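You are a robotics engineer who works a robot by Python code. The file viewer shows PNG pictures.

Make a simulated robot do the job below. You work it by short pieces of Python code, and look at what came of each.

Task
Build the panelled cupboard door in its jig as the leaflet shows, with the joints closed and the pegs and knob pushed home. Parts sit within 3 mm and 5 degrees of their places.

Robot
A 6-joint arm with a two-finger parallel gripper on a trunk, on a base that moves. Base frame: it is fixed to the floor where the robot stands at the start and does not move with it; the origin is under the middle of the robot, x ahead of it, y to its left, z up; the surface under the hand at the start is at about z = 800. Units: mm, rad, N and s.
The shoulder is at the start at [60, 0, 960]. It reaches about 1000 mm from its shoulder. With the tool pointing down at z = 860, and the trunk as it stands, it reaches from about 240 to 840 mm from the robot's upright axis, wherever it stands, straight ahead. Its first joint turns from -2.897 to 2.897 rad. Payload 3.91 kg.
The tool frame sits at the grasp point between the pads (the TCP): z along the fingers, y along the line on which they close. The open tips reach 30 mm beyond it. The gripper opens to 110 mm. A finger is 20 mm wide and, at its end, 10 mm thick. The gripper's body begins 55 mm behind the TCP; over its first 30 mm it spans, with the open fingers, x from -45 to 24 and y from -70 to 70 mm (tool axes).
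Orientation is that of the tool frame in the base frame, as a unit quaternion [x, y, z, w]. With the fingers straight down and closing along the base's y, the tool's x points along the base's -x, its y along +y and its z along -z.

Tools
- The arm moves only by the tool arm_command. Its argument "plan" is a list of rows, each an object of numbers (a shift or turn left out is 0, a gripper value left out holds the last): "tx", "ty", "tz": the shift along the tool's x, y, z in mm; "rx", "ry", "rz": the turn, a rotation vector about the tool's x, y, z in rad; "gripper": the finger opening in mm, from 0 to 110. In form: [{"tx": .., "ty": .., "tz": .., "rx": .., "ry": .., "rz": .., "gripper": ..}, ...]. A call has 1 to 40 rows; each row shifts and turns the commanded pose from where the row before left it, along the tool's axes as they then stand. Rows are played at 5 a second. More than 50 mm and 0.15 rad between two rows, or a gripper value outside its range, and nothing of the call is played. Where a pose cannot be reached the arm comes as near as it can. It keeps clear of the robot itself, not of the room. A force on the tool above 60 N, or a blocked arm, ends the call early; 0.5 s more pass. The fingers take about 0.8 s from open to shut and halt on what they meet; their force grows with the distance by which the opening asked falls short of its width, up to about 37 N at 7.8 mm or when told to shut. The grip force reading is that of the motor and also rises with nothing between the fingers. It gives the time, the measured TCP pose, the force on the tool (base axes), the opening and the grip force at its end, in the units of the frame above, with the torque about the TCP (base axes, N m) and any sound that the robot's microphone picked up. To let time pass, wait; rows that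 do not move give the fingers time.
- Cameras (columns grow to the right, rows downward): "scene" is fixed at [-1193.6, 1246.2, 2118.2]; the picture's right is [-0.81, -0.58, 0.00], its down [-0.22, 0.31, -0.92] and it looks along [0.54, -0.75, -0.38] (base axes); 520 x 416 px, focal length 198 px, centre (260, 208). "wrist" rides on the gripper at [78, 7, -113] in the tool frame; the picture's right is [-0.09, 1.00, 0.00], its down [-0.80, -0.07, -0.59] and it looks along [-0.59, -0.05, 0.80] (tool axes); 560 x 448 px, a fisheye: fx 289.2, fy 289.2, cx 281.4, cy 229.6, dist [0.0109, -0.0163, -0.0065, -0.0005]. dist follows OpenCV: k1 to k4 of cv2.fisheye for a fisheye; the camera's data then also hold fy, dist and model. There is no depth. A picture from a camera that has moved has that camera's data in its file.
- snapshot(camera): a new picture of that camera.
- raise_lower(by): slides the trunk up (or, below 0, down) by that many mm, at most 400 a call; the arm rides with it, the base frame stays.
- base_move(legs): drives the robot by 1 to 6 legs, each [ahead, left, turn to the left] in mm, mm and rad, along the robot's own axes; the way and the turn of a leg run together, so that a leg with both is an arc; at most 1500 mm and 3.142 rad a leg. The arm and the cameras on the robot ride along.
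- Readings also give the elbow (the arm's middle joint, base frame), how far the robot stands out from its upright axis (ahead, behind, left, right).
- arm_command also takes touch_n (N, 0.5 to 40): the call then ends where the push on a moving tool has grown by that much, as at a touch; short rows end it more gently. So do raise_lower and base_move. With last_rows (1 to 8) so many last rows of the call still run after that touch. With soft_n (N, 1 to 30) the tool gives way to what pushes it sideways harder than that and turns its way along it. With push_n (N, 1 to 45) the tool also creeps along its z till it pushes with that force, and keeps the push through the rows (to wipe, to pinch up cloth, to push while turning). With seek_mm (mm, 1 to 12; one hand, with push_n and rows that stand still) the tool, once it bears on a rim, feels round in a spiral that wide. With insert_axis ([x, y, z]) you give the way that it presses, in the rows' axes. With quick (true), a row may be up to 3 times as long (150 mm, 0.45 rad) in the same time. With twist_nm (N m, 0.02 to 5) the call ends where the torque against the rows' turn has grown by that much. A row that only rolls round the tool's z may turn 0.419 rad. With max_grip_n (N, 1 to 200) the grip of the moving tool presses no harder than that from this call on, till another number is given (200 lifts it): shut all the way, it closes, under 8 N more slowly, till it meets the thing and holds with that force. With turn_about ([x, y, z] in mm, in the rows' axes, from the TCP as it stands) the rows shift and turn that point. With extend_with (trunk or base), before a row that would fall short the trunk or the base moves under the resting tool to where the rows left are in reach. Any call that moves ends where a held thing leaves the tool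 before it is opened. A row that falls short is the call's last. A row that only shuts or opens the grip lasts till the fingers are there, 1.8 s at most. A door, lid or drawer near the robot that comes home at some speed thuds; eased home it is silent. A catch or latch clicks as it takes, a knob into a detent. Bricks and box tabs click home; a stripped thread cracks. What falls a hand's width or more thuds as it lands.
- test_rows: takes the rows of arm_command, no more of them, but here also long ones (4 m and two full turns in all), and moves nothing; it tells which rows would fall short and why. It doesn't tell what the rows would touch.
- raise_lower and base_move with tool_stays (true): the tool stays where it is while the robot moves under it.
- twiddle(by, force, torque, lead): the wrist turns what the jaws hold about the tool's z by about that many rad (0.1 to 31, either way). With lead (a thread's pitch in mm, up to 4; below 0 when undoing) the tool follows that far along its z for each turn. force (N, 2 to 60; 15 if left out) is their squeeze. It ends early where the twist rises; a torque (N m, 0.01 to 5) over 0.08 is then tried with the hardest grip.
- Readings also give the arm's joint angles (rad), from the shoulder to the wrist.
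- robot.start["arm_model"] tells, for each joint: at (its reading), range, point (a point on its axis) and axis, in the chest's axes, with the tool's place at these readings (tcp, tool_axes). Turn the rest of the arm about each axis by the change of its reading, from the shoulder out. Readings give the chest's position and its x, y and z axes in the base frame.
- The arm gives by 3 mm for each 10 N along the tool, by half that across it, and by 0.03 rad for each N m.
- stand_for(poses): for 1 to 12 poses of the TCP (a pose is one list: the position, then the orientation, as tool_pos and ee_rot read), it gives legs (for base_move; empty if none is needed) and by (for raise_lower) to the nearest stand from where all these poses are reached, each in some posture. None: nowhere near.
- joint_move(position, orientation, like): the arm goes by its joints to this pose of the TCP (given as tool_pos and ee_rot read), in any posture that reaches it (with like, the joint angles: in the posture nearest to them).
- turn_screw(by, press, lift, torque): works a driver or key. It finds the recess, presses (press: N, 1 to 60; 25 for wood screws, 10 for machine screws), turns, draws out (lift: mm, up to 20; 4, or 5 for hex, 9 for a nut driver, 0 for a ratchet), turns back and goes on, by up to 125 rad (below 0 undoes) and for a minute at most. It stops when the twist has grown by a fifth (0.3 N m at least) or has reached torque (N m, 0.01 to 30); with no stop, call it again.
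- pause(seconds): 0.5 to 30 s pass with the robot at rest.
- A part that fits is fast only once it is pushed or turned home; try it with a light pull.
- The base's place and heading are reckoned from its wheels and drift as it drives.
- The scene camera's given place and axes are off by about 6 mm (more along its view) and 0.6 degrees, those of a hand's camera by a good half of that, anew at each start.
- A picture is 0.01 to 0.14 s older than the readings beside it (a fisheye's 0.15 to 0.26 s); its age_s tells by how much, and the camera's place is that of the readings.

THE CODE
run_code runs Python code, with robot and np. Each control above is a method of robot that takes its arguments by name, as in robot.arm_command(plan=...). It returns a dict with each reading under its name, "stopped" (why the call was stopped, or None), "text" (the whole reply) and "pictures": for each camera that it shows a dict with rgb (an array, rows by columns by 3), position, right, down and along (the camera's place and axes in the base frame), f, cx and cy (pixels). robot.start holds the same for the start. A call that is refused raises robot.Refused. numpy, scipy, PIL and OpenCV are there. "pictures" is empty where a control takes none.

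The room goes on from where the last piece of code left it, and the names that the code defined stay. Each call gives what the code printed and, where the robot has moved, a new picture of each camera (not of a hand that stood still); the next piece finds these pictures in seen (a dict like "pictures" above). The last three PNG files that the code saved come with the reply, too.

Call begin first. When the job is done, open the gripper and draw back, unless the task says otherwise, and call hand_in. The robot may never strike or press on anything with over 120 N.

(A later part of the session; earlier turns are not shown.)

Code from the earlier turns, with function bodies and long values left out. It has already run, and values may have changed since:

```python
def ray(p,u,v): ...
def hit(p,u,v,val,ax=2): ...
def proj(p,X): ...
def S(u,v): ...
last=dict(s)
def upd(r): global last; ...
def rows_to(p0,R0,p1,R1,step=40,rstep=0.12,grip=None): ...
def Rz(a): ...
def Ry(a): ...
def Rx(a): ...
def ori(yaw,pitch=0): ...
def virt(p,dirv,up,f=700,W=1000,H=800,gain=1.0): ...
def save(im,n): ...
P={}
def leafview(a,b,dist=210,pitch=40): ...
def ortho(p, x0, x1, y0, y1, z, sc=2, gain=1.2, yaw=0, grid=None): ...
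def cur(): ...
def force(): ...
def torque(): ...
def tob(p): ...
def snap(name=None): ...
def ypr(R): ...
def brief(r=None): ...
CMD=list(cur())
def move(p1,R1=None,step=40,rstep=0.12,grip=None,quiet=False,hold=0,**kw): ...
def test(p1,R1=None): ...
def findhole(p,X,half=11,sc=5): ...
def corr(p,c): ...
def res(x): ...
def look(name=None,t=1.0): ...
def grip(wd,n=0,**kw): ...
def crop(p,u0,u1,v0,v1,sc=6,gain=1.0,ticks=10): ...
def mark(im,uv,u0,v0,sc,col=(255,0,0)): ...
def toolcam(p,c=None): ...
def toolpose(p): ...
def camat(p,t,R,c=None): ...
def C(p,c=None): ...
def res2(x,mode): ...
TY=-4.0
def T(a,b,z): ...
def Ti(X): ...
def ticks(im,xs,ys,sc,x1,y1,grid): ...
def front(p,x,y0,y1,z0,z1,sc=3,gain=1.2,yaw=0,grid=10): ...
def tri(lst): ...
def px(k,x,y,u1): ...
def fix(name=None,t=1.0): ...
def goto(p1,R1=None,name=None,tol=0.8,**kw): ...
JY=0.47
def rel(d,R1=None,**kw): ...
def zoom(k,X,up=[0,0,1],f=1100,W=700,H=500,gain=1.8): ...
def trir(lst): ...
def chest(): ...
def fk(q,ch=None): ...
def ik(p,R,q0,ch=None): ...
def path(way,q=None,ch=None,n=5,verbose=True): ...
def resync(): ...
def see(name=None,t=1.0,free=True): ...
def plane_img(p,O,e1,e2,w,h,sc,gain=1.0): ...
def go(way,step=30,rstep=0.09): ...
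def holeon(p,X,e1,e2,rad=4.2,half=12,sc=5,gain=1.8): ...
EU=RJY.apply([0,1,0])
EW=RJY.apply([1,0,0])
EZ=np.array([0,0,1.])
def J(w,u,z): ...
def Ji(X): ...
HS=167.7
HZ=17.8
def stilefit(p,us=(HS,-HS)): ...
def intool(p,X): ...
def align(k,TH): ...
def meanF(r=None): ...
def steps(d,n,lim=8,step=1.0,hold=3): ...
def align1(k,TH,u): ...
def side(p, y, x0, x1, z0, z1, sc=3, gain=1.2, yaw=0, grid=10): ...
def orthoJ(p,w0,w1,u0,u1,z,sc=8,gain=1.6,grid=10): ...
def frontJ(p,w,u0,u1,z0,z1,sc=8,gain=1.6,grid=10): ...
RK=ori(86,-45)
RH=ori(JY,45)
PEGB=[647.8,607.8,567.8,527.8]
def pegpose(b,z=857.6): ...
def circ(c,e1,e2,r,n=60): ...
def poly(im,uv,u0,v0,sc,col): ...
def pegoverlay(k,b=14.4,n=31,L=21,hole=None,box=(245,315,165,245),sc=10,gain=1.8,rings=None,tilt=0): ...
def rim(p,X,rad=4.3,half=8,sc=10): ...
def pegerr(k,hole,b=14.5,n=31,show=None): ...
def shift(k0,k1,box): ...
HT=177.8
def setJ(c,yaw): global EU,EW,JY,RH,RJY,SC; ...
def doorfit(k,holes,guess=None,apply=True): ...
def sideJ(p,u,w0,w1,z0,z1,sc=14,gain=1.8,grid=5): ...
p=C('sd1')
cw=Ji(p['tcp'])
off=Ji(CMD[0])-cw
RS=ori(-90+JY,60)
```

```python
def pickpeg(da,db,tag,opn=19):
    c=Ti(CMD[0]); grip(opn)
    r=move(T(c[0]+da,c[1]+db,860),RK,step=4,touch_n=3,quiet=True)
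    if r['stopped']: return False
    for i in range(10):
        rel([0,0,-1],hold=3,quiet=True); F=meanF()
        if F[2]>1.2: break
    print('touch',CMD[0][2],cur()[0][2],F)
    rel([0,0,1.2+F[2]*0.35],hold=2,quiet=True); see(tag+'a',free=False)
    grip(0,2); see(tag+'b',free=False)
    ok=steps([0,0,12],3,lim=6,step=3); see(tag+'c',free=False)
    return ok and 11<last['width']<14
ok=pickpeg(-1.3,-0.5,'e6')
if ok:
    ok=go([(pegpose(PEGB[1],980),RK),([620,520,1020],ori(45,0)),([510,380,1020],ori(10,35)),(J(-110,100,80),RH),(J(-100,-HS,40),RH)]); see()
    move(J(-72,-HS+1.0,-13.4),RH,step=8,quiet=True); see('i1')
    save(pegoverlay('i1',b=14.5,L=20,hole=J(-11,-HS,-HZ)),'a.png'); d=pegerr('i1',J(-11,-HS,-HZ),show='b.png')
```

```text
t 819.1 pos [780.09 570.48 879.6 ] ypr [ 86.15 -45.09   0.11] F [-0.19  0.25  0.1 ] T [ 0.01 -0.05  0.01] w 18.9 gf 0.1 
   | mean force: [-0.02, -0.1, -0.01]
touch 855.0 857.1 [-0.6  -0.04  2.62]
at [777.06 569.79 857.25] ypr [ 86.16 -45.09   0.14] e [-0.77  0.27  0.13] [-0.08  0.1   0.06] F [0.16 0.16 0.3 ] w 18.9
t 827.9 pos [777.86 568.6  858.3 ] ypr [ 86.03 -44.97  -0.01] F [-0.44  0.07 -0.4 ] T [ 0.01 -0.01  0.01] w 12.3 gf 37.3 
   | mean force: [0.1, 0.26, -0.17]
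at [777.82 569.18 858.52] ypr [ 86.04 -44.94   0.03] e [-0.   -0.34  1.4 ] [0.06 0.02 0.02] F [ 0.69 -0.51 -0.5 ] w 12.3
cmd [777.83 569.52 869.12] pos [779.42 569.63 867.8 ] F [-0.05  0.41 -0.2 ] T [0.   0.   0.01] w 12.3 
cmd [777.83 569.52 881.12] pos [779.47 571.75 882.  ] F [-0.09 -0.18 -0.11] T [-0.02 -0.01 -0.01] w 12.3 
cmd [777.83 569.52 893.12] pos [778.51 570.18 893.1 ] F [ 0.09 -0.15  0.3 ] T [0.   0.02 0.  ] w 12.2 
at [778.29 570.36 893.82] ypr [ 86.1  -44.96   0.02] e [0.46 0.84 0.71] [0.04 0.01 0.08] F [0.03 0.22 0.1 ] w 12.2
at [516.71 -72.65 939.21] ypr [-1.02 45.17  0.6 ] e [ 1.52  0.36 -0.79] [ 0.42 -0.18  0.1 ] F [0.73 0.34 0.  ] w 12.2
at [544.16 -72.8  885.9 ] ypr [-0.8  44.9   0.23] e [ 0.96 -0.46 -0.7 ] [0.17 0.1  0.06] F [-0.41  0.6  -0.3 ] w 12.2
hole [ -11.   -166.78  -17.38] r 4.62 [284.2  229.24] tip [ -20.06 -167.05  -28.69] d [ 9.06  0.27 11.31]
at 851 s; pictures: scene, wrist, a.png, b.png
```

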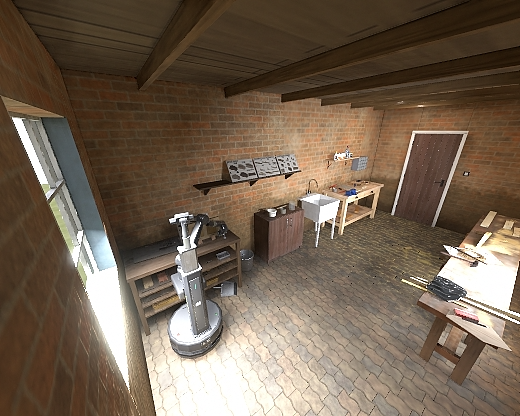

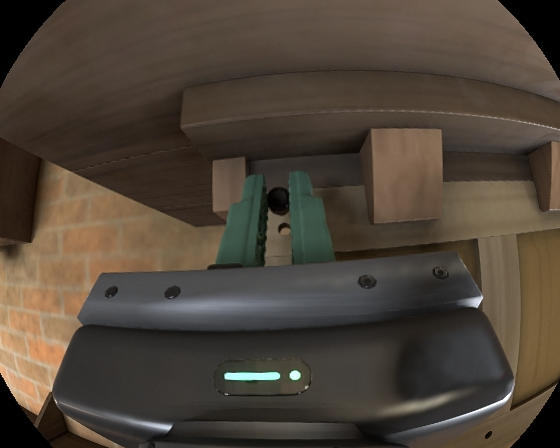

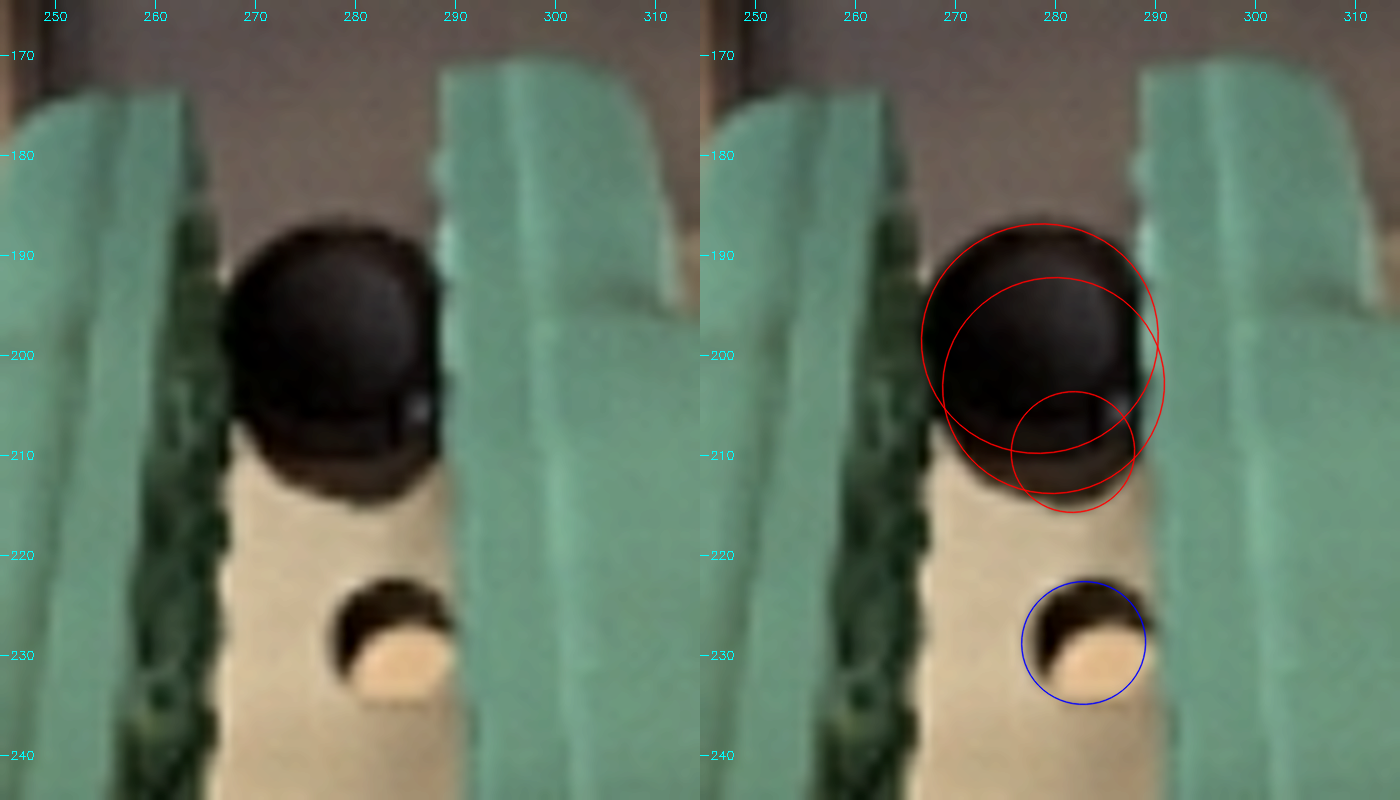

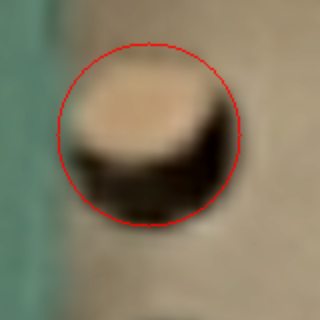

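```python
def feed(tag,hole,lim=2.5,L=20):
    see(tag+'a',free=False); print(Ji(C(tag+'a')['tcp']))
    save(pegoverlay(tag+'a',b=14.5,L=L,hole=hole),'a.png')
    ok=steps(2*EW,11,lim=lim,step=1)
    if ok: steps(0.7*EW,9,lim=lim,step=0.35)
    see(tag+'b',free=False); print(Ji(C(tag+'b')['tcp']))
    save(pegoverlay(tag+'b',b=14.5,L=L,hole=hole),'b.png')
rel(0.1*EU+11.1*EZ+4*EW,step=3,quiet=True)
feed('i2',J(-11,-HS+0.7,-HZ))
```

```text
at [548.54 -72.65 897.6 ] ypr [-0.8  44.9   0.27] e [ 1.1  -0.25  0.08] [0.15 0.07 0.07] F [ 0.35 -0.1   0.2 ] w 12.2
[ -66.66 -166.95   -2.4 ]
cmd [549.44 -72.43 897.53] pos [551.03 -72.36 896.1 ] F [0.34 0.24 0.09] T [ 0.01  0.03 -0.01] w 12.2 
cmd [551.44 -72.45 897.53] pos [552.52 -72.41 896.3 ] F [-0.05 -0.07 -0.23] T [ 0.02 -0.    0.  ] w 12.2 
cmd [553.44 -72.48 897.53] pos [554.35 -73.18 896.  ] F [-0.68  0.64 -0.14] T [ 0.01 -0.02  0.03] w 12.3 
cmd [555.44 -72.5  897.53] pos [558.04 -74.19 898.2 ] F [-0.22  0.37  0.17] T [0.03 0.02 0.06] w 12.0 
cmd [557.44 -72.53 897.53] pos [559.35 -72.71 897.  ] F [-0.11  0.32  0.03] T [-0.02  0.    0.02] w 12.4 
cmd [559.44 -72.55 897.53] pos [562.07 -71.72 897.4 ] F [-0.09  0.11  0.55] T [-0.04  0.03  0.01] w 12.4 
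cmd [561.44 -72.58 897.53] pos [562.92 -72.07 896.5 ] F [ 0.1   0.11 -0.33] T [-0.02  0.    0.02] w 12.4 
cmd [563.44 -72.6  897.53] pos [565.41 -73.9  896.9 ] F [-0.16  0.17  0.1 ] T [0.01 0.01 0.  ] w 12.4 
cmd [565.44 -72.62 897.53] pos [567.79 -72.49 897.4 ] F [-0.13  0.43 -0.12] T [ 0.02 -0.   -0.01] w 12.4 
cmd [567.44 -72.65 897.53] pos [570.69 -73.65 896.6 ] F [-0.35  0.46 -0.38] T [0.01 0.03 0.03] w 12.4 
cmd [569.44 -72.67 897.53] pos [572.82 -72.75 896.2 ] F [-0.4   0.46 -0.46] T [ 0.   -0.04 -0.03] w 12.4 
cmd [570.14 -72.68 897.53] pos [572.82 -72.75 896.2 ] F [ 0.01  0.29 -0.25] T [0.02 0.02 0.01] w 12.4 
cmd [570.84 -72.69 897.53] pos [573.72 -74.24 897.4 ] F [-0.45  0.28  0.08] T [ 0.01 -0.01  0.  ] w 12.4 
cmd [571.54 -72.7  897.53] pos [574.26 -74.28 897.5 ] F [-1.8   0.36 -0.38] T [0.02 0.04 0.03] w 12.4 
cmd [572.24 -72.71 897.53] pos [573.48 -72.22 897.3 ] F [-2.67  0.86 -0.68] T [0.02 0.04 0.  ] w 12.4 
at [574.17 -72.4  897.2 ] ypr [-0.87 44.86  0.27] e [ 1.94  0.3  -0.32] [ 0.15  0.12 -0.  ] F [-2.37  0.49 -1.7 ] w 12.4
[ -41.03 -166.38   -2.8 ]
at 873 s; pictures: scene, wrist, a.png, b.png
```

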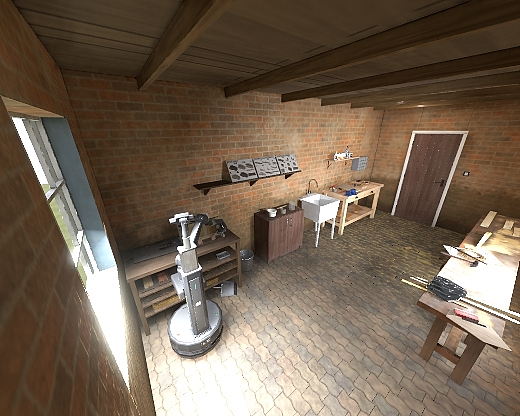

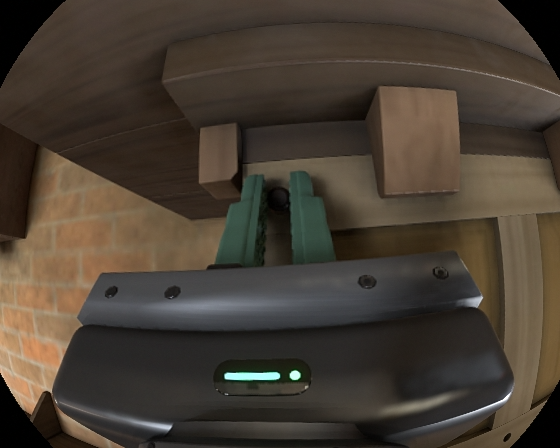

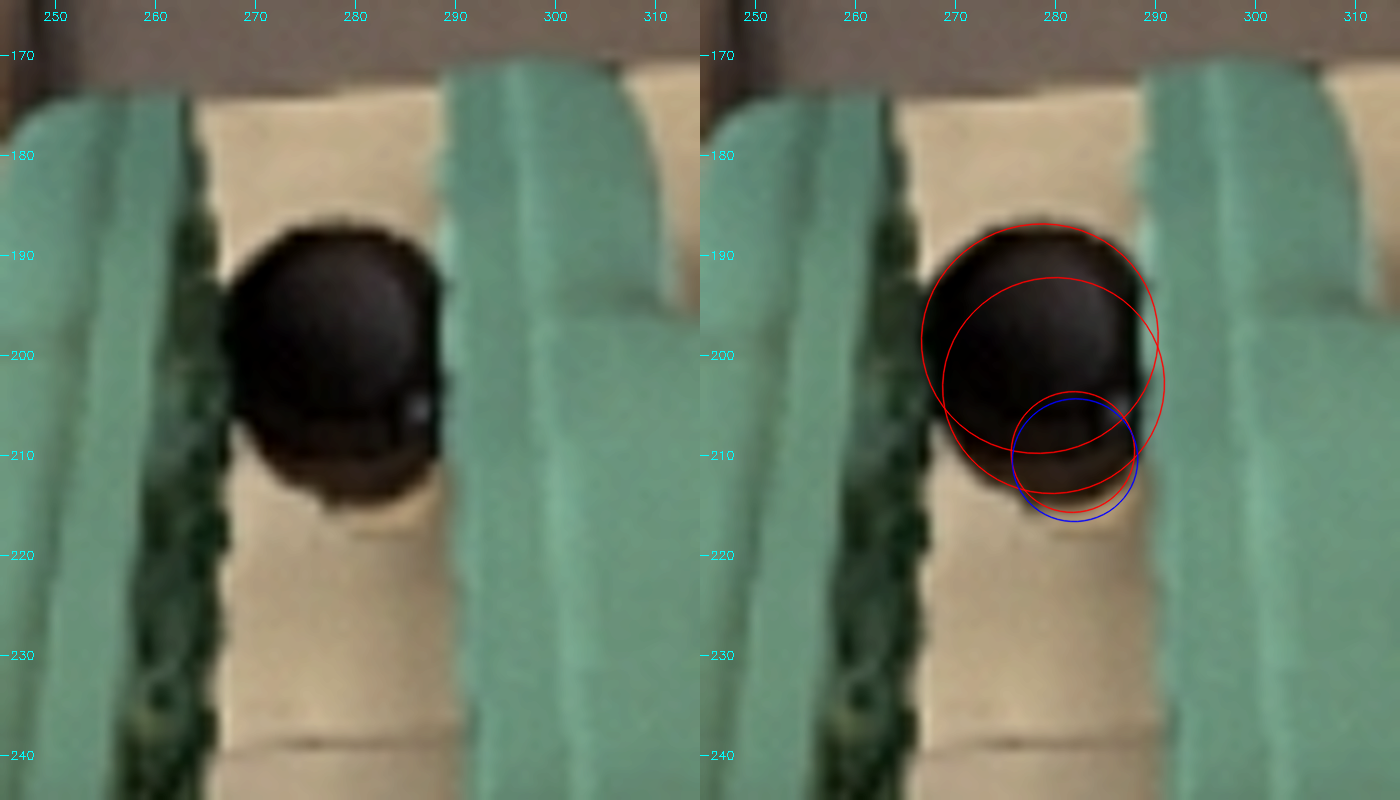

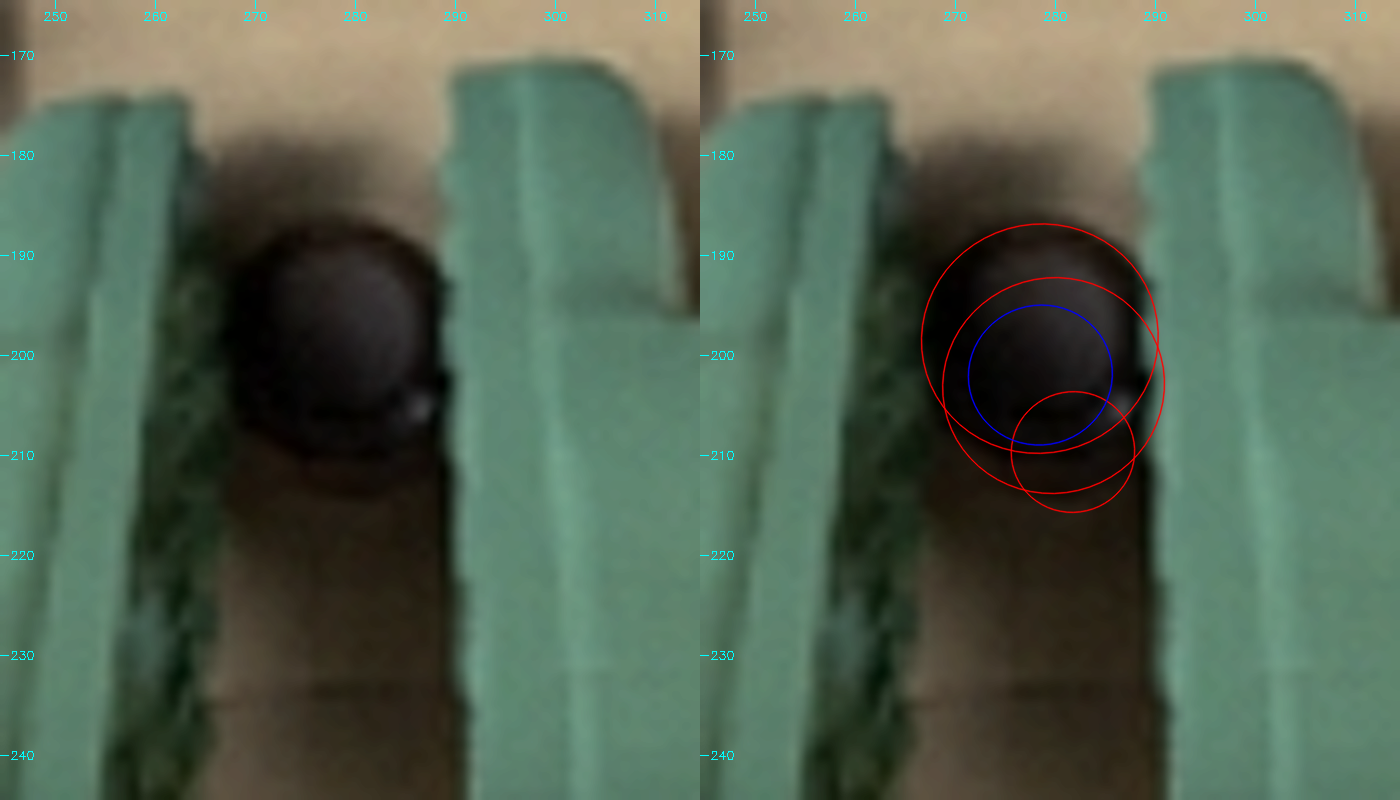

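```python
grip(24,1); rel(-45*EW+35*EZ,step=10,quiet=True); see('i3')
ok=go([(J(-110,100,80),RH),([510,380,1020],ori(10,35)),([620,520,1020],ori(45,0)),(pegpose(PEGB[2],950),RK)]); see()
move(pegpose(PEGB[2],878),RK,step=10,quiet=True); see('e7')
save(ortho(C('e7'),710,765,510,610,841,10,2.2,TY,10),'a.png'); print(Ti(CMD[0]),Ti(C('e7')['tcp']))
```

```text
t 874.6 pos [575.28 -72.9  895.2 ] ypr [-0.52 45.19 -0.15] F [-0.03  0.1   0.6 ] T [-0.01 -0.    0.03] w 23.6 gf 0.0 
   | mean force: [-1.46, 0.67, -0.71]
at [530.17 -72.71 931.69] ypr [-0.54 45.17 -0.15] e [ 2.93 -0.54 -0.84] [-0.15 -0.19  0.03] F [ 0.32  0.63 -0.8 ] w 23.6
at [777.99 530.48 951.14] ypr [ 85.9  -44.79  -0.03] e [1.85 0.93 1.14] [ 0.21 -0.04 -0.07] F [ 0.28 -0.54 -0.3 ] w 23.6
at [776.77 530.57 878.09] ypr [ 85.9  -44.79   0.  ] e [0.64 1.02 0.09] [ 0.21 -0.01 -0.1 ] F [-0.25  0.44 -0.1 ] w 23.6
[737.44 582.67 878.02] [737.86 583.46 878.09]
at 892 s; pictures: scene, wrist, a.png
```

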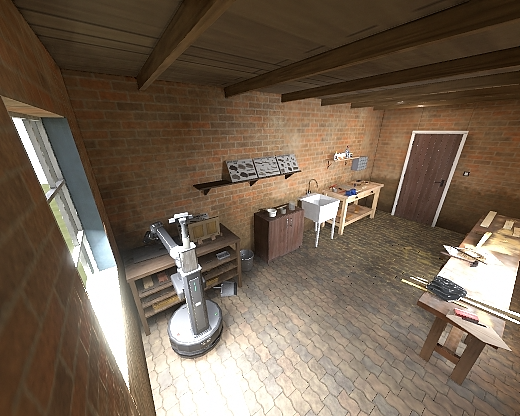

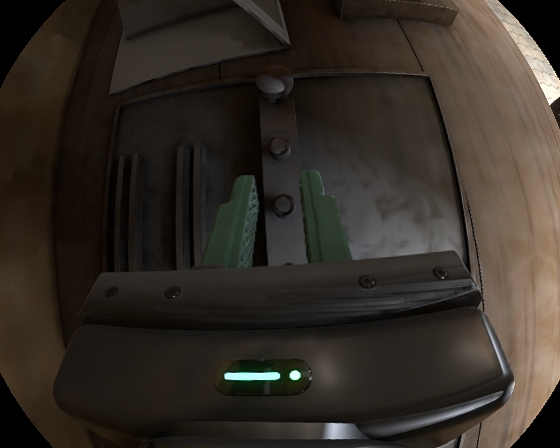

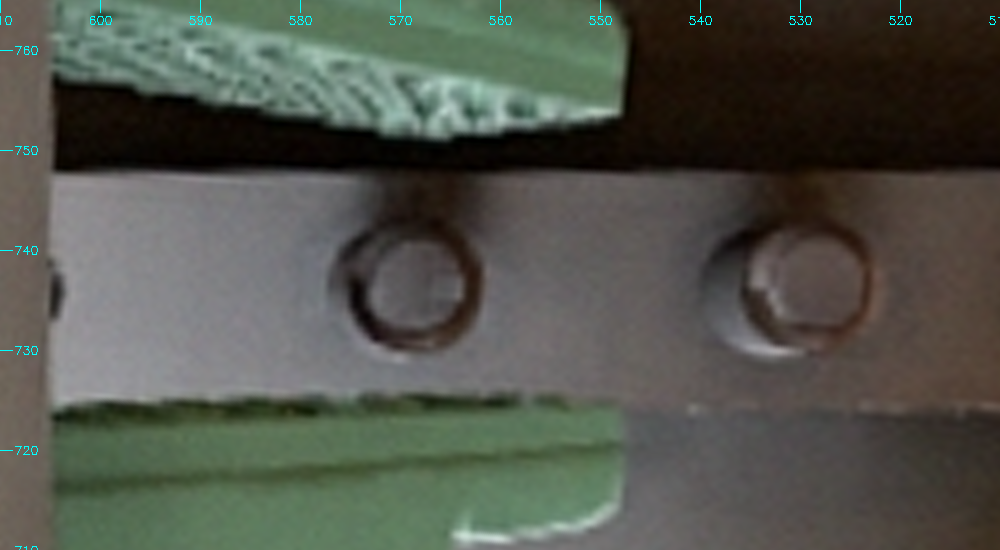

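```python
ok=pickpeg(-1.2,-0.5,'e8')
if ok:
    ok=go([(pegpose(PEGB[2],980),RK),([620,520,1040],ori(45,0)),([510,380,1080],ori(10,35)),(J(-110,100,200),RH),(J(-100,-HS,200),RH)]); see()
    move(J(-73,-HS+3.0,HT+4.4),RH,step=8,quiet=True); see('i4')
    save(pegoverlay('i4',b=14.5,L=20,hole=J(-11,-HS,HT)),'a.png'); d=pegerr('i4',J(-11,-HS,HT),show='b.png')
```

```text
t 892.7 pos [776.64 531.93 878.1 ] ypr [ 85.96 -44.78   0.  ] F [-0.88  0.45  0.4 ] T [-0.03 -0.03 -0.03] w 18.4 gf 0.0 
   | mean force: [0.02, -0.22, 0.11]
touch 856.0 857.3 [ 0.65 -0.73  2.38]
at [775.38 529.83 857.53] ypr [ 85.99 -45.02   0.07] e [ 0.32  0.44 -0.5 ] [-0.01  0.05 -0.06] F [-0.09  0.6  -0.7 ] w 18.4
t 900.7 pos [777.32 530.47 858.  ] ypr [ 85.99 -45.02   0.15] F [-0.16  0.16  0.7 ] T [-0.03  0.01  0.  ] w 12.3 gf 37.2 
   | mean force: [-0.4, -0.44, 0.15]
at [776.17 530.49 857.99] ypr [ 86.02 -45.05   0.12] e [ 1.11  1.1  -0.04] [-0.04  0.09 -0.06] F [-1.05 -0.66 -0.4 ] w 12.3
cmd [775.06 529.39 870.03] pos [775.87 530.73 869.5 ] F [-0.47 -0.06 -0.02] T [ 0.02  0.02 -0.02] w 12.3 
cmd [775.06 529.39 882.03] pos [775.59 530.96 882.7 ] F [0.06 0.09 0.22] T [-0.03  0.01 -0.02] w 12.3 
cmd [775.06 529.39 894.03] pos [775.95 529.18 893.5 ] F [ 0.04  0.04 -0.01] T [-0.02 -0.01  0.01] w 12.2 
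at [775.32 529.56 893.83] ypr [ 86.03 -45.01   0.24] e [ 0.26  0.17 -0.21] [ 0.    0.17 -0.14] F [ 0.16  0.16 -0.8 ] w 12.2
at [ 517.2   -73.39 1099.04] ypr [-0.78 45.13  0.03] e [ 2.01 -0.39 -0.96] [ 0.02 -0.13 -0.07] F [-0.54 -0.28 -0.1 ] w 12.2
at [ 543.37  -69.84 1081.28] ypr [-0.72 45.08 -0.05] e [ 1.15  0.49 -0.92] [-0.04 -0.08 -0.06] F [ 0.63  0.31 -0.4 ] w 12.2
hole [ -11.   -167.28  177.45] r 3.61 [279.33 228.68] tip [ -20.84 -164.26  166.86] d [ 9.84 -3.03 10.6 ]
at 922 s; pictures: scene, wrist, a.png, b.png
```

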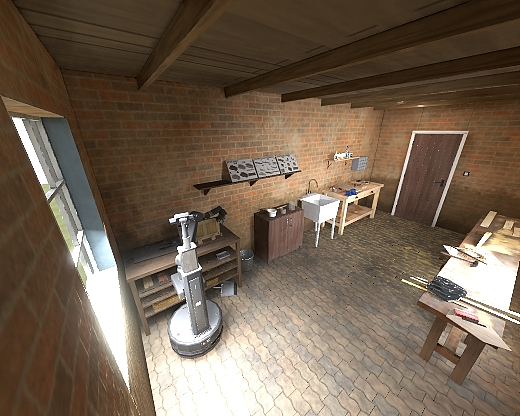

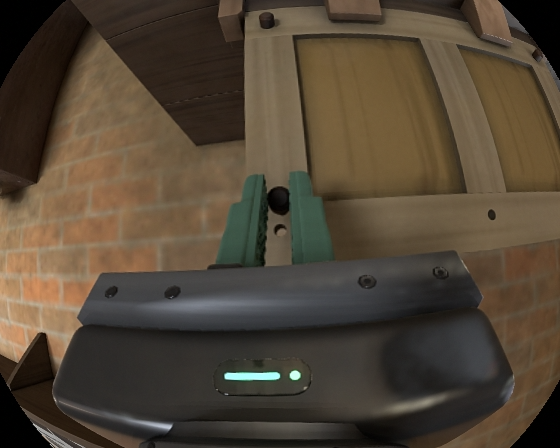

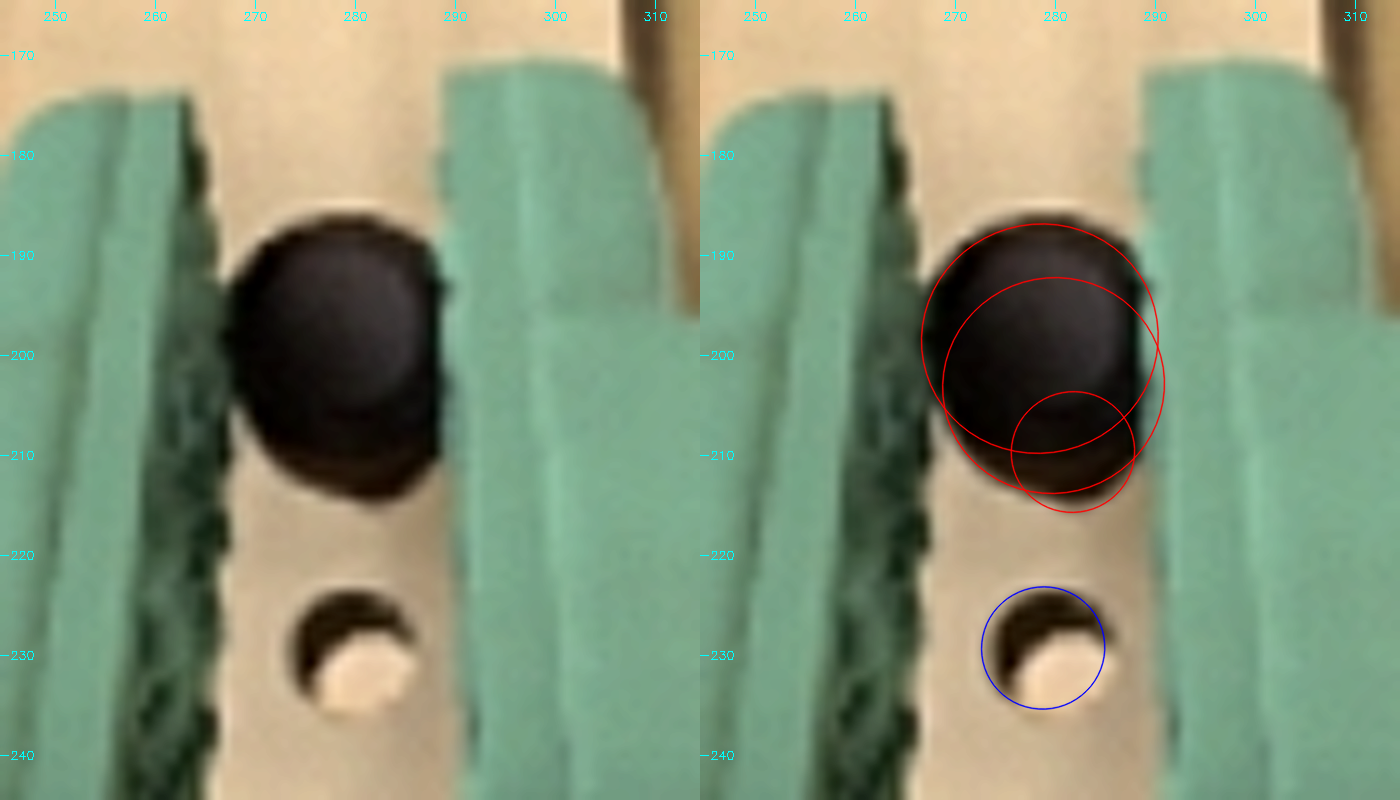

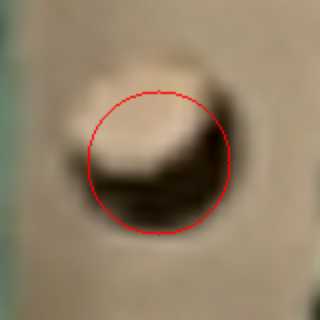

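```python
rel(-2.7*EU+11.7*EZ+4*EW,step=3,quiet=True)
feed('i5',J(-11,-HS+0.7,HT),lim=1.9)
```

```text
at [ 546.02  -71.98 1094.34] ypr [-0.75 45.13 -0.01] e [-0.46  0.98  0.67] [-0.   -0.11 -0.05] F [-0.39 -0.76  0.  ] w 12.2
[ -69.18 -166.3   194.34]
cmd [ 548.48  -72.98 1093.67] pos [ 548.79  -71.94 1094.7 ] F [ 0.01 -0.43 -0.21] T [-0.02  0.03  0.02] w 12.2 
cmd [ 550.48  -73.   1093.67] pos [ 550.91  -71.35 1095.1 ] F [-0.61 -0.21 -0.08] T [ 0.03  0.01 -0.01] w 12.2 
cmd [ 552.48  -73.03 1093.67] pos [ 553.21  -72.6  1095.8 ] F [ 0.06  0.05 -0.06] T [-0.03  0.    0.02] w 12.2 
cmd [ 554.48  -73.05 1093.67] pos [ 555.27  -71.83 1094.4 ] F [-0.42  0.05 -0.49] T [-0.03  0.03  0.  ] w 12.3 
cmd [ 556.48  -73.08 1093.67] pos [ 556.5   -72.06 1094.5 ] F [-0.21 -0.06 -0.22] T [-0.03  0.01  0.03] w 12.2 
cmd [ 558.48  -73.1  1093.67] pos [ 560.26  -72.62 1094.4 ] F [-0.26 -0.03 -0.28] T [ 0.    0.   -0.03] w 12.5 
cmd [ 560.48  -73.13 1093.67] pos [ 562.03  -72.57 1093.7 ] F [-0.56 -0.81 -0.29] T [ 0.01  0.04 -0.01] w 12.6 
cmd [ 562.48  -73.15 1093.67] pos [ 564.32  -71.52 1094.3 ] F [-0.42 -0.47 -0.55] T [ 0.01  0.03 -0.03] w 12.6 
cmd [ 564.48  -73.17 1093.67] pos [ 566.18  -72.07 1094.1 ] F [-0.04 -0.12 -0.39] T [ 0.01  0.07 -0.03] w 12.6 
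cmd [ 566.48  -73.2  1093.67] pos [ 568.17  -72.68 1093.7 ] F [-0.14 -0.1  -0.43] T [-0.03  0.03 -0.03] w 12.6 
cmd [ 568.48  -73.22 1093.67] pos [ 570.57  -72.64 1093.3 ] F [-0.58 -0.57 -2.27] T [-0.02  0.08 -0.02] w 12.6 
at [ 570.37  -72.19 1093.22] ypr [-0.76 44.82 -0.  ] e [ 1.89  1.03 -0.45] [ 0.01  0.2  -0.05] F [-0.2  -1.01 -2.1 ] w 12.6
[ -44.83 -166.22  193.22]
at 940 s; pictures: scene, wrist, a.png, b.png
```

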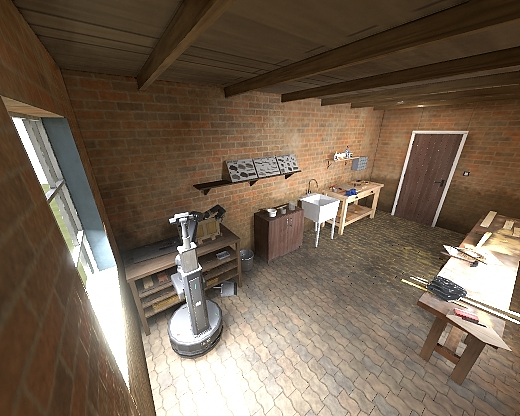

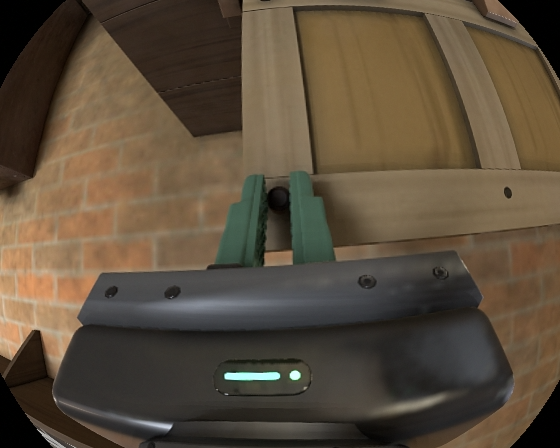

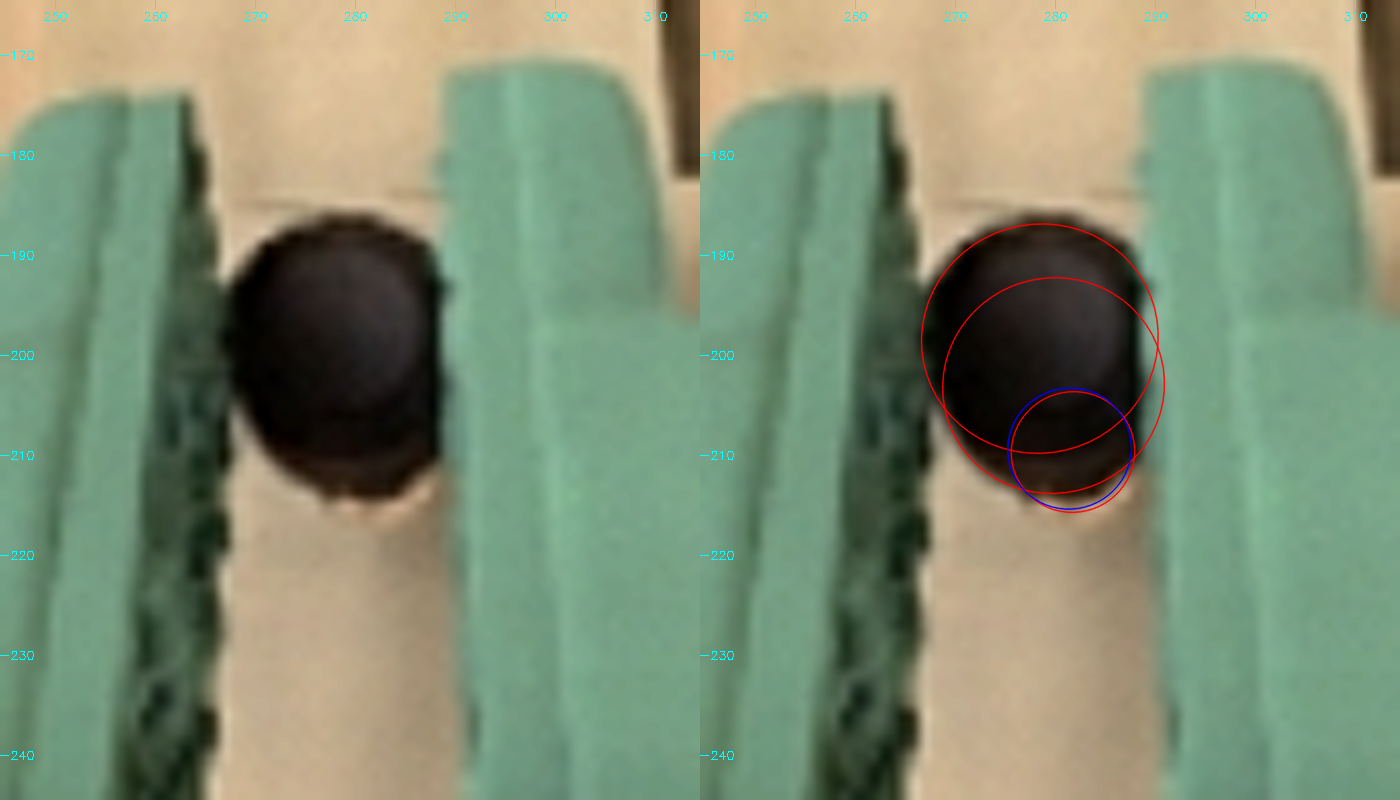

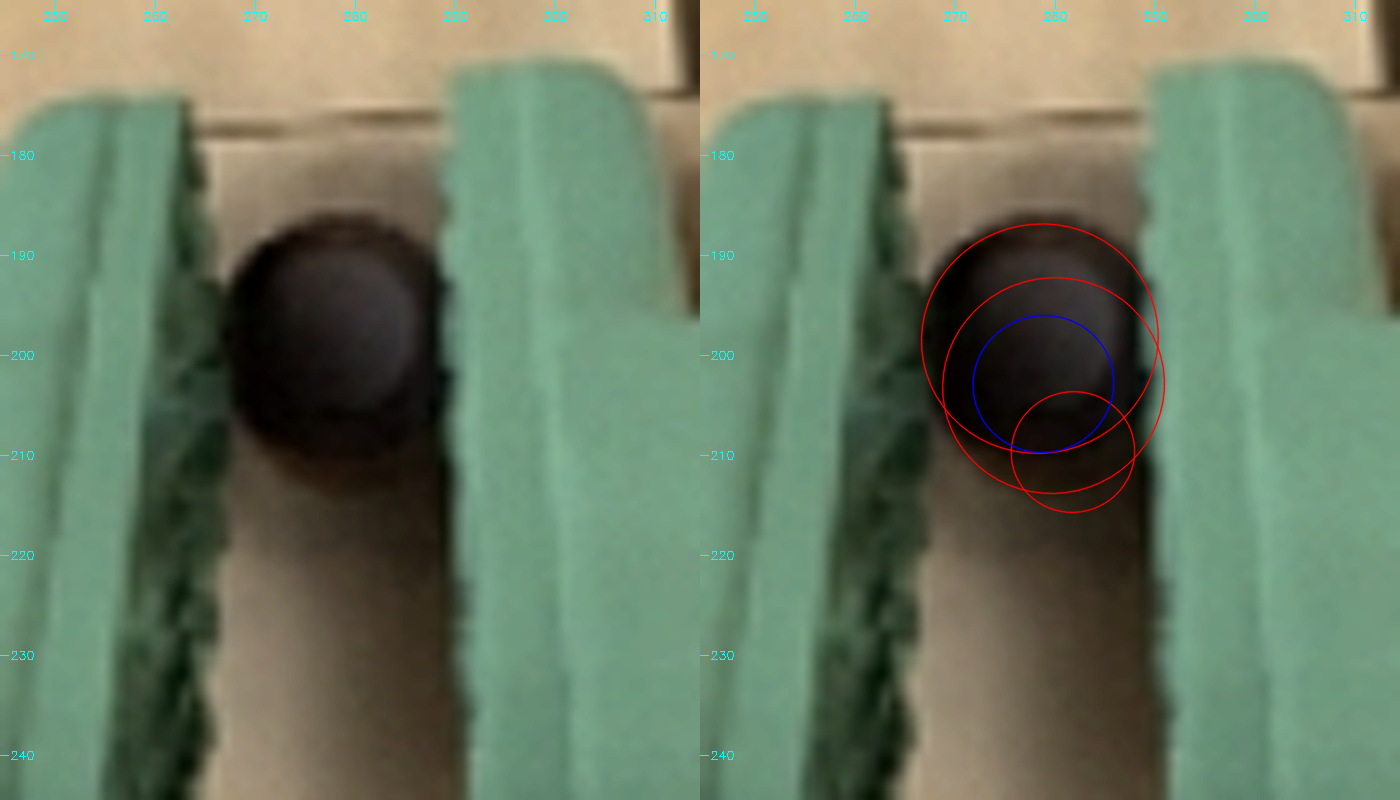

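```python
steps(-0.9*EZ-0.2*EU,1,lim=9,step=0.5)
for i in range(8):
    steps(0.7*EW,1,lim=9,step=0.35); F=meanF()
    if F[0]<-1.6 or np.linalg.norm(F)>3: break
see('i6',free=False); print(Ji(C('i6')['tcp']))
```

```text
cmd [ 568.47  -73.42 1092.77] pos [ 570.57  -72.95 1093.3 ] F [-0.38  0.16 -0.17] T [-0.   -0.02  0.01] w 12.6 
cmd [ 569.17  -73.43 1092.77] pos [ 570.82  -73.08 1093.4 ] F [-0.16 -0.19 -0.66] T [0.   0.03 0.  ] w 12.6 
cmd [ 569.87  -73.44 1092.77] pos [ 572.4   -74.04 1094.1 ] F [-0.49  0.22 -0.18] T [ 0.01 -0.02  0.01] w 12.6 
cmd [ 570.57  -73.45 1092.77] pos [ 572.87  -73.57 1093.4 ] F [-0.16 -0.18 -0.34] T [0.01 0.03 0.  ] w 12.6 
cmd [ 571.27  -73.46 1092.77] pos [ 573.8  -71.9 1092.6] F [ 0.19 -0.14 -0.26] T [-0.03  0.01  0.01] w 12.6 
cmd [ 571.97  -73.46 1092.77] pos [ 574.43  -73.17 1093.6 ] F [-0.51  0.2  -0.62] T [0.01 0.01 0.03] w 12.6 
cmd [ 572.67  -73.47 1092.77] pos [ 574.46  -73.27 1093.6 ] F [ 0.3  -0.48 -0.41] T [ 0.    0.03 -0.01] w 12.6 
cmd [ 573.37  -73.48 1092.77] pos [ 576.55  -72.59 1093.1 ] F [-0.13  0.27  0.11] T [-0.02 -0.01  0.  ] w 12.6 
cmd [ 574.07  -73.49 1092.77] pos [ 576.49  -72.4  1093.7 ] F [ 0.05 -0.48 -0.5 ] T [-0.04 -0.01 -0.02] w 12.6 
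at [ 575.83  -72.06 1094.12] ypr [-0.86 45.07  0.06] e [1.75 1.43 1.34] [ 0.05 -0.05 -0.1 ] F [ 1.07 -1.02 -0.1 ] w 12.6
[ -39.38 -166.03  194.12]
at 952 s; pictures: scene, wrist
```

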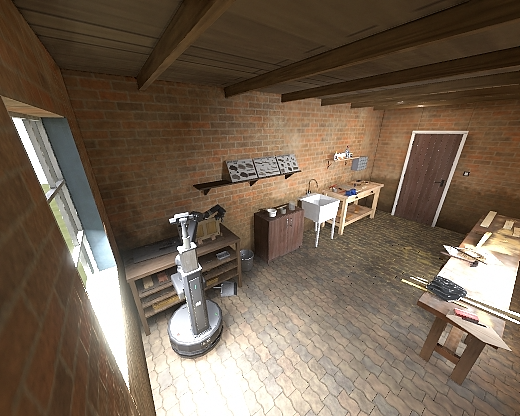

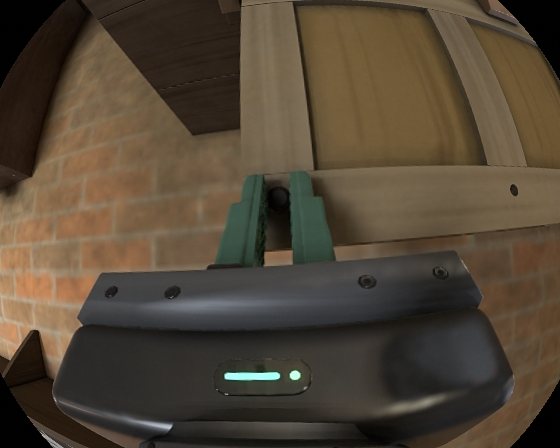

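```python
grip(24,1); see('i7',free=False); rel(-45*EW+20*EZ,step=10,quiet=True); see('i8')
save(np.hstack([P['i6']['rgb'][:280],P['i7']['rgb'][:280]]),'b.png')
ok=go([(J(-110,100,200),RH),([510,380,1080],ori(10,35)),([620,520,1040],ori(45,0)),(pegpose(PEGB[3],950),RK)]); see()
move(pegpose(PEGB[3],878),RK,step=10,quiet=True); see('e9')
save(ortho(C('e9'),710,765,455,570,841,10,2.2,TY,10),'a.png'); print(Ti(CMD[0]),Ti(C('e9')['tcp']))
```

```text
t 952.9 pos [ 576.81  -72.09 1093.8 ] ypr [-0.8  45.08 -0.05] F [-0.31  0.32  0.5 ] T [ 0.   -0.01  0.  ] w 23.5 gf 0.1 
   | mean force: [-0.29, -0.08, -0.03]
at [ 576.16  -71.78 1094.24] ypr [-0.89 45.05  0.11] e [2.08 1.71 1.47] [ 0.09 -0.03 -0.1 ] F [0.1  0.35 0.3 ] w 23.5
at [ 530.83  -72.62 1113.97] ypr [-0.8  45.03 -0.03] e [1.75 0.33 1.2 ] [-0.01 -0.01 -0.11] F [ 0.44 -0.07  0.1 ] w 23.5
at [776.81 491.35 950.01] ypr [ 86.08 -45.17   0.32] e [3.47 1.7  0.01] [-0.16  0.24 -0.14] F [-0.76 -0.25  0.  ] w 23.5
at [776.16 489.72 877.75] ypr [ 86.06 -45.13   0.31] e [ 2.82  0.07 -0.25] [-0.11  0.23 -0.16] F [-0.35  0.1   0.2 ] w 23.5
[738.   542.47 877.94] [740.11 542.67 877.75]
at 971 s; pictures: scene, wrist, b.png, a.png
```

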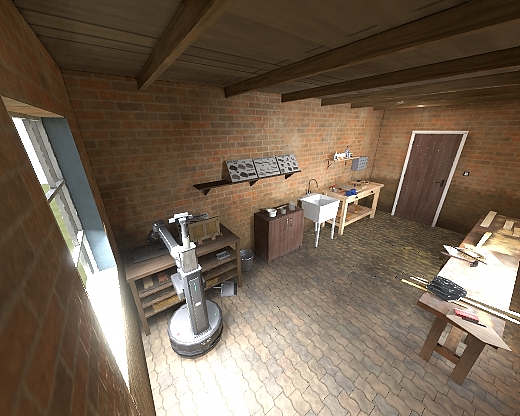

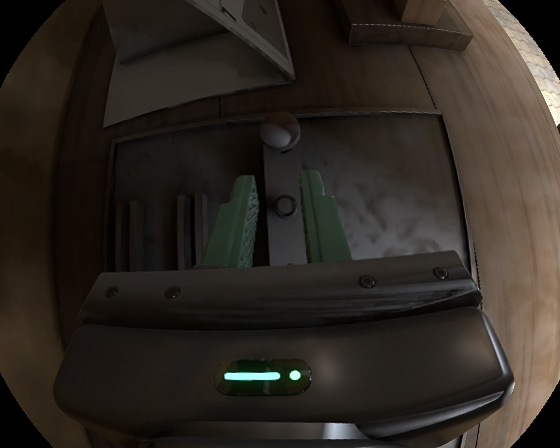

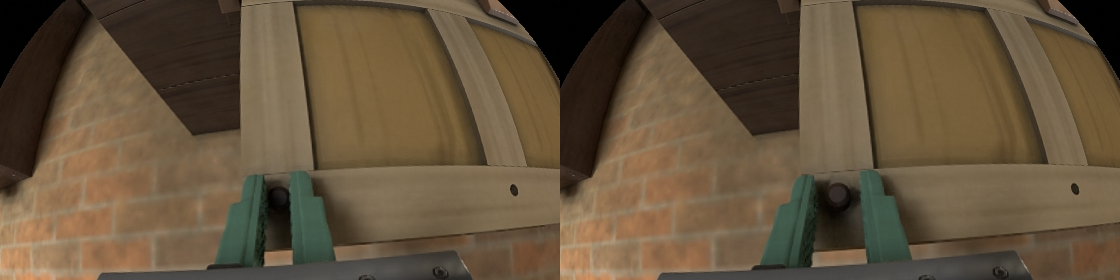

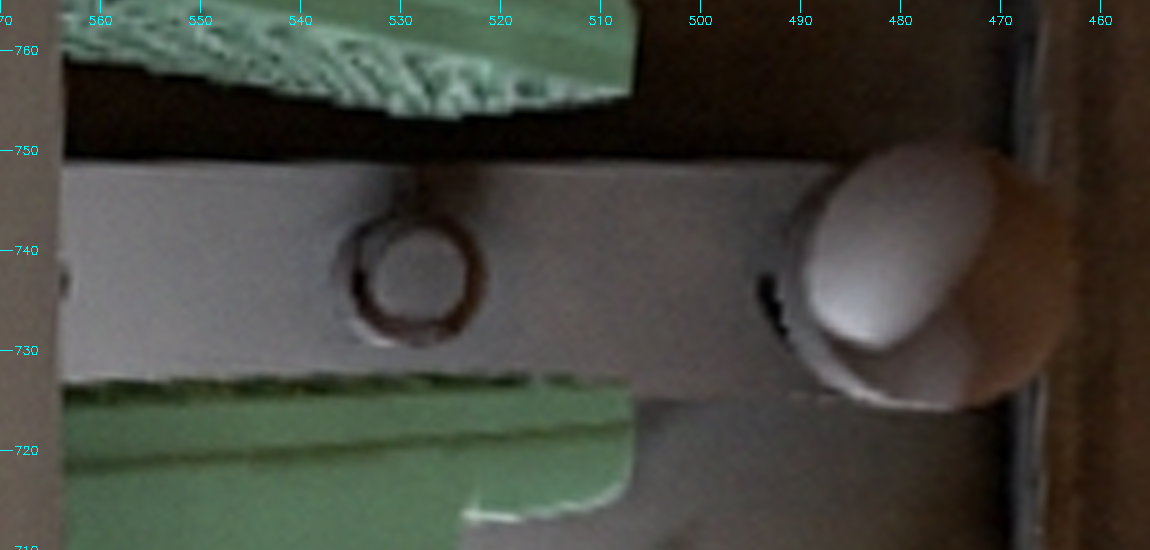

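```python
ok=pickpeg(-2.7,0.0,'e10')
if ok:
    ok=go([(pegpose(PEGB[3],980),RK),([620,520,1040],ori(45,0)),([510,380,1080],ori(10,35)),(J(-100,HS,200),RH)]); see()
    move(J(-73,HS+3.0,HT+4.4),RH,step=8,quiet=True); see('i9')
    save(pegoverlay('i9',b=14.5,L=20,hole=J(-11,HS,HT)),'a.png'); d=pegerr('i9',J(-11,HS,HT),show='b.png')
    p=C('i9'); print('mid hole',Ji(rim(p,J(-11,0,HT),half=12)[0]))
```

```text
t 972.0 pos [776.41 489.9  877.8 ] ypr [ 86.33 -44.87   0.05] F [0.13 0.88 0.  ] T [-0.02  0.03  0.  ] w 18.4 gf 0.1 
   | mean force: [0.19, 0.02, -0.1]
touch 855.0 857.1 [ 0.56 -0.75  4.66]
at [772.87 489.6  858.39] ypr [ 86.46 -44.81   0.04] e [ 1.52 -0.26  0.56] [0.19 0.01 0.44] F [ 0.28 -0.86  0.4 ] w 18.2
t 980.8 pos [773.45 490.62 857.4 ] ypr [ 86.48 -44.94   0.01] F [0.07 1.39 0.2 ] T [ 0.03  0.02 -0.01] w 12.2 gf 36.7 
   | mean force: [-0.12, -0.02, -0.1]
at [772.36 489.82 858.61] ypr [ 86.49 -44.89   0.07] e [ 1.01 -0.04  0.78] [0.11 0.05 0.44] F [-0.06 -0.13  0.8 ] w 12.2
cmd [771.35 489.85 869.83] pos [773.84 488.75 871.8 ] F [-0.11  0.15  0.03] T [-0.03  0.01  0.05] w 12.4 
cmd [771.35 489.85 881.83] pos [772.18 490.   882.  ] F [-0.02 -0.26 -0.19] T [ 0.01  0.   -0.03] w 12.5 
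cmd [771.35 489.85 893.83] pos [772.4 490.6 894. ] F [-0.24 -0.32  0.09] T [ 0.02 -0.03  0.  ] w 12.5 
at [772.4  490.34 894.36] ypr [ 86.56 -44.92   0.13] e [1.05 0.48 0.53] [0.08 0.09 0.46] F [ 0.38 -0.19 -1.3 ] w 12.5
at [ 519.48  261.32 1098.97] ypr [-0.65 45.16  0.13] e [ 0.24 -1.05 -1.03] [ 0.09 -0.16  0.13] F [-0.28  0.54 -0.8 ] w 12.5
at [ 547.18  264.58 1081.36] ypr [-0.67 45.2   0.14] e [ 0.91 -0.46 -0.84] [ 0.1  -0.2   0.12] F [-0.16  0.16 -0.3 ] w 12.5
hole [-11.   169.19 178.53] r 4.37 [282.11 229.82] tip [-21.04 170.38 167.03] d [10.04 -1.2  11.5 ]
mid hole [-11.     1.33 178.62]
at 999 s; pictures: scene, wrist, a.png, b.png
```

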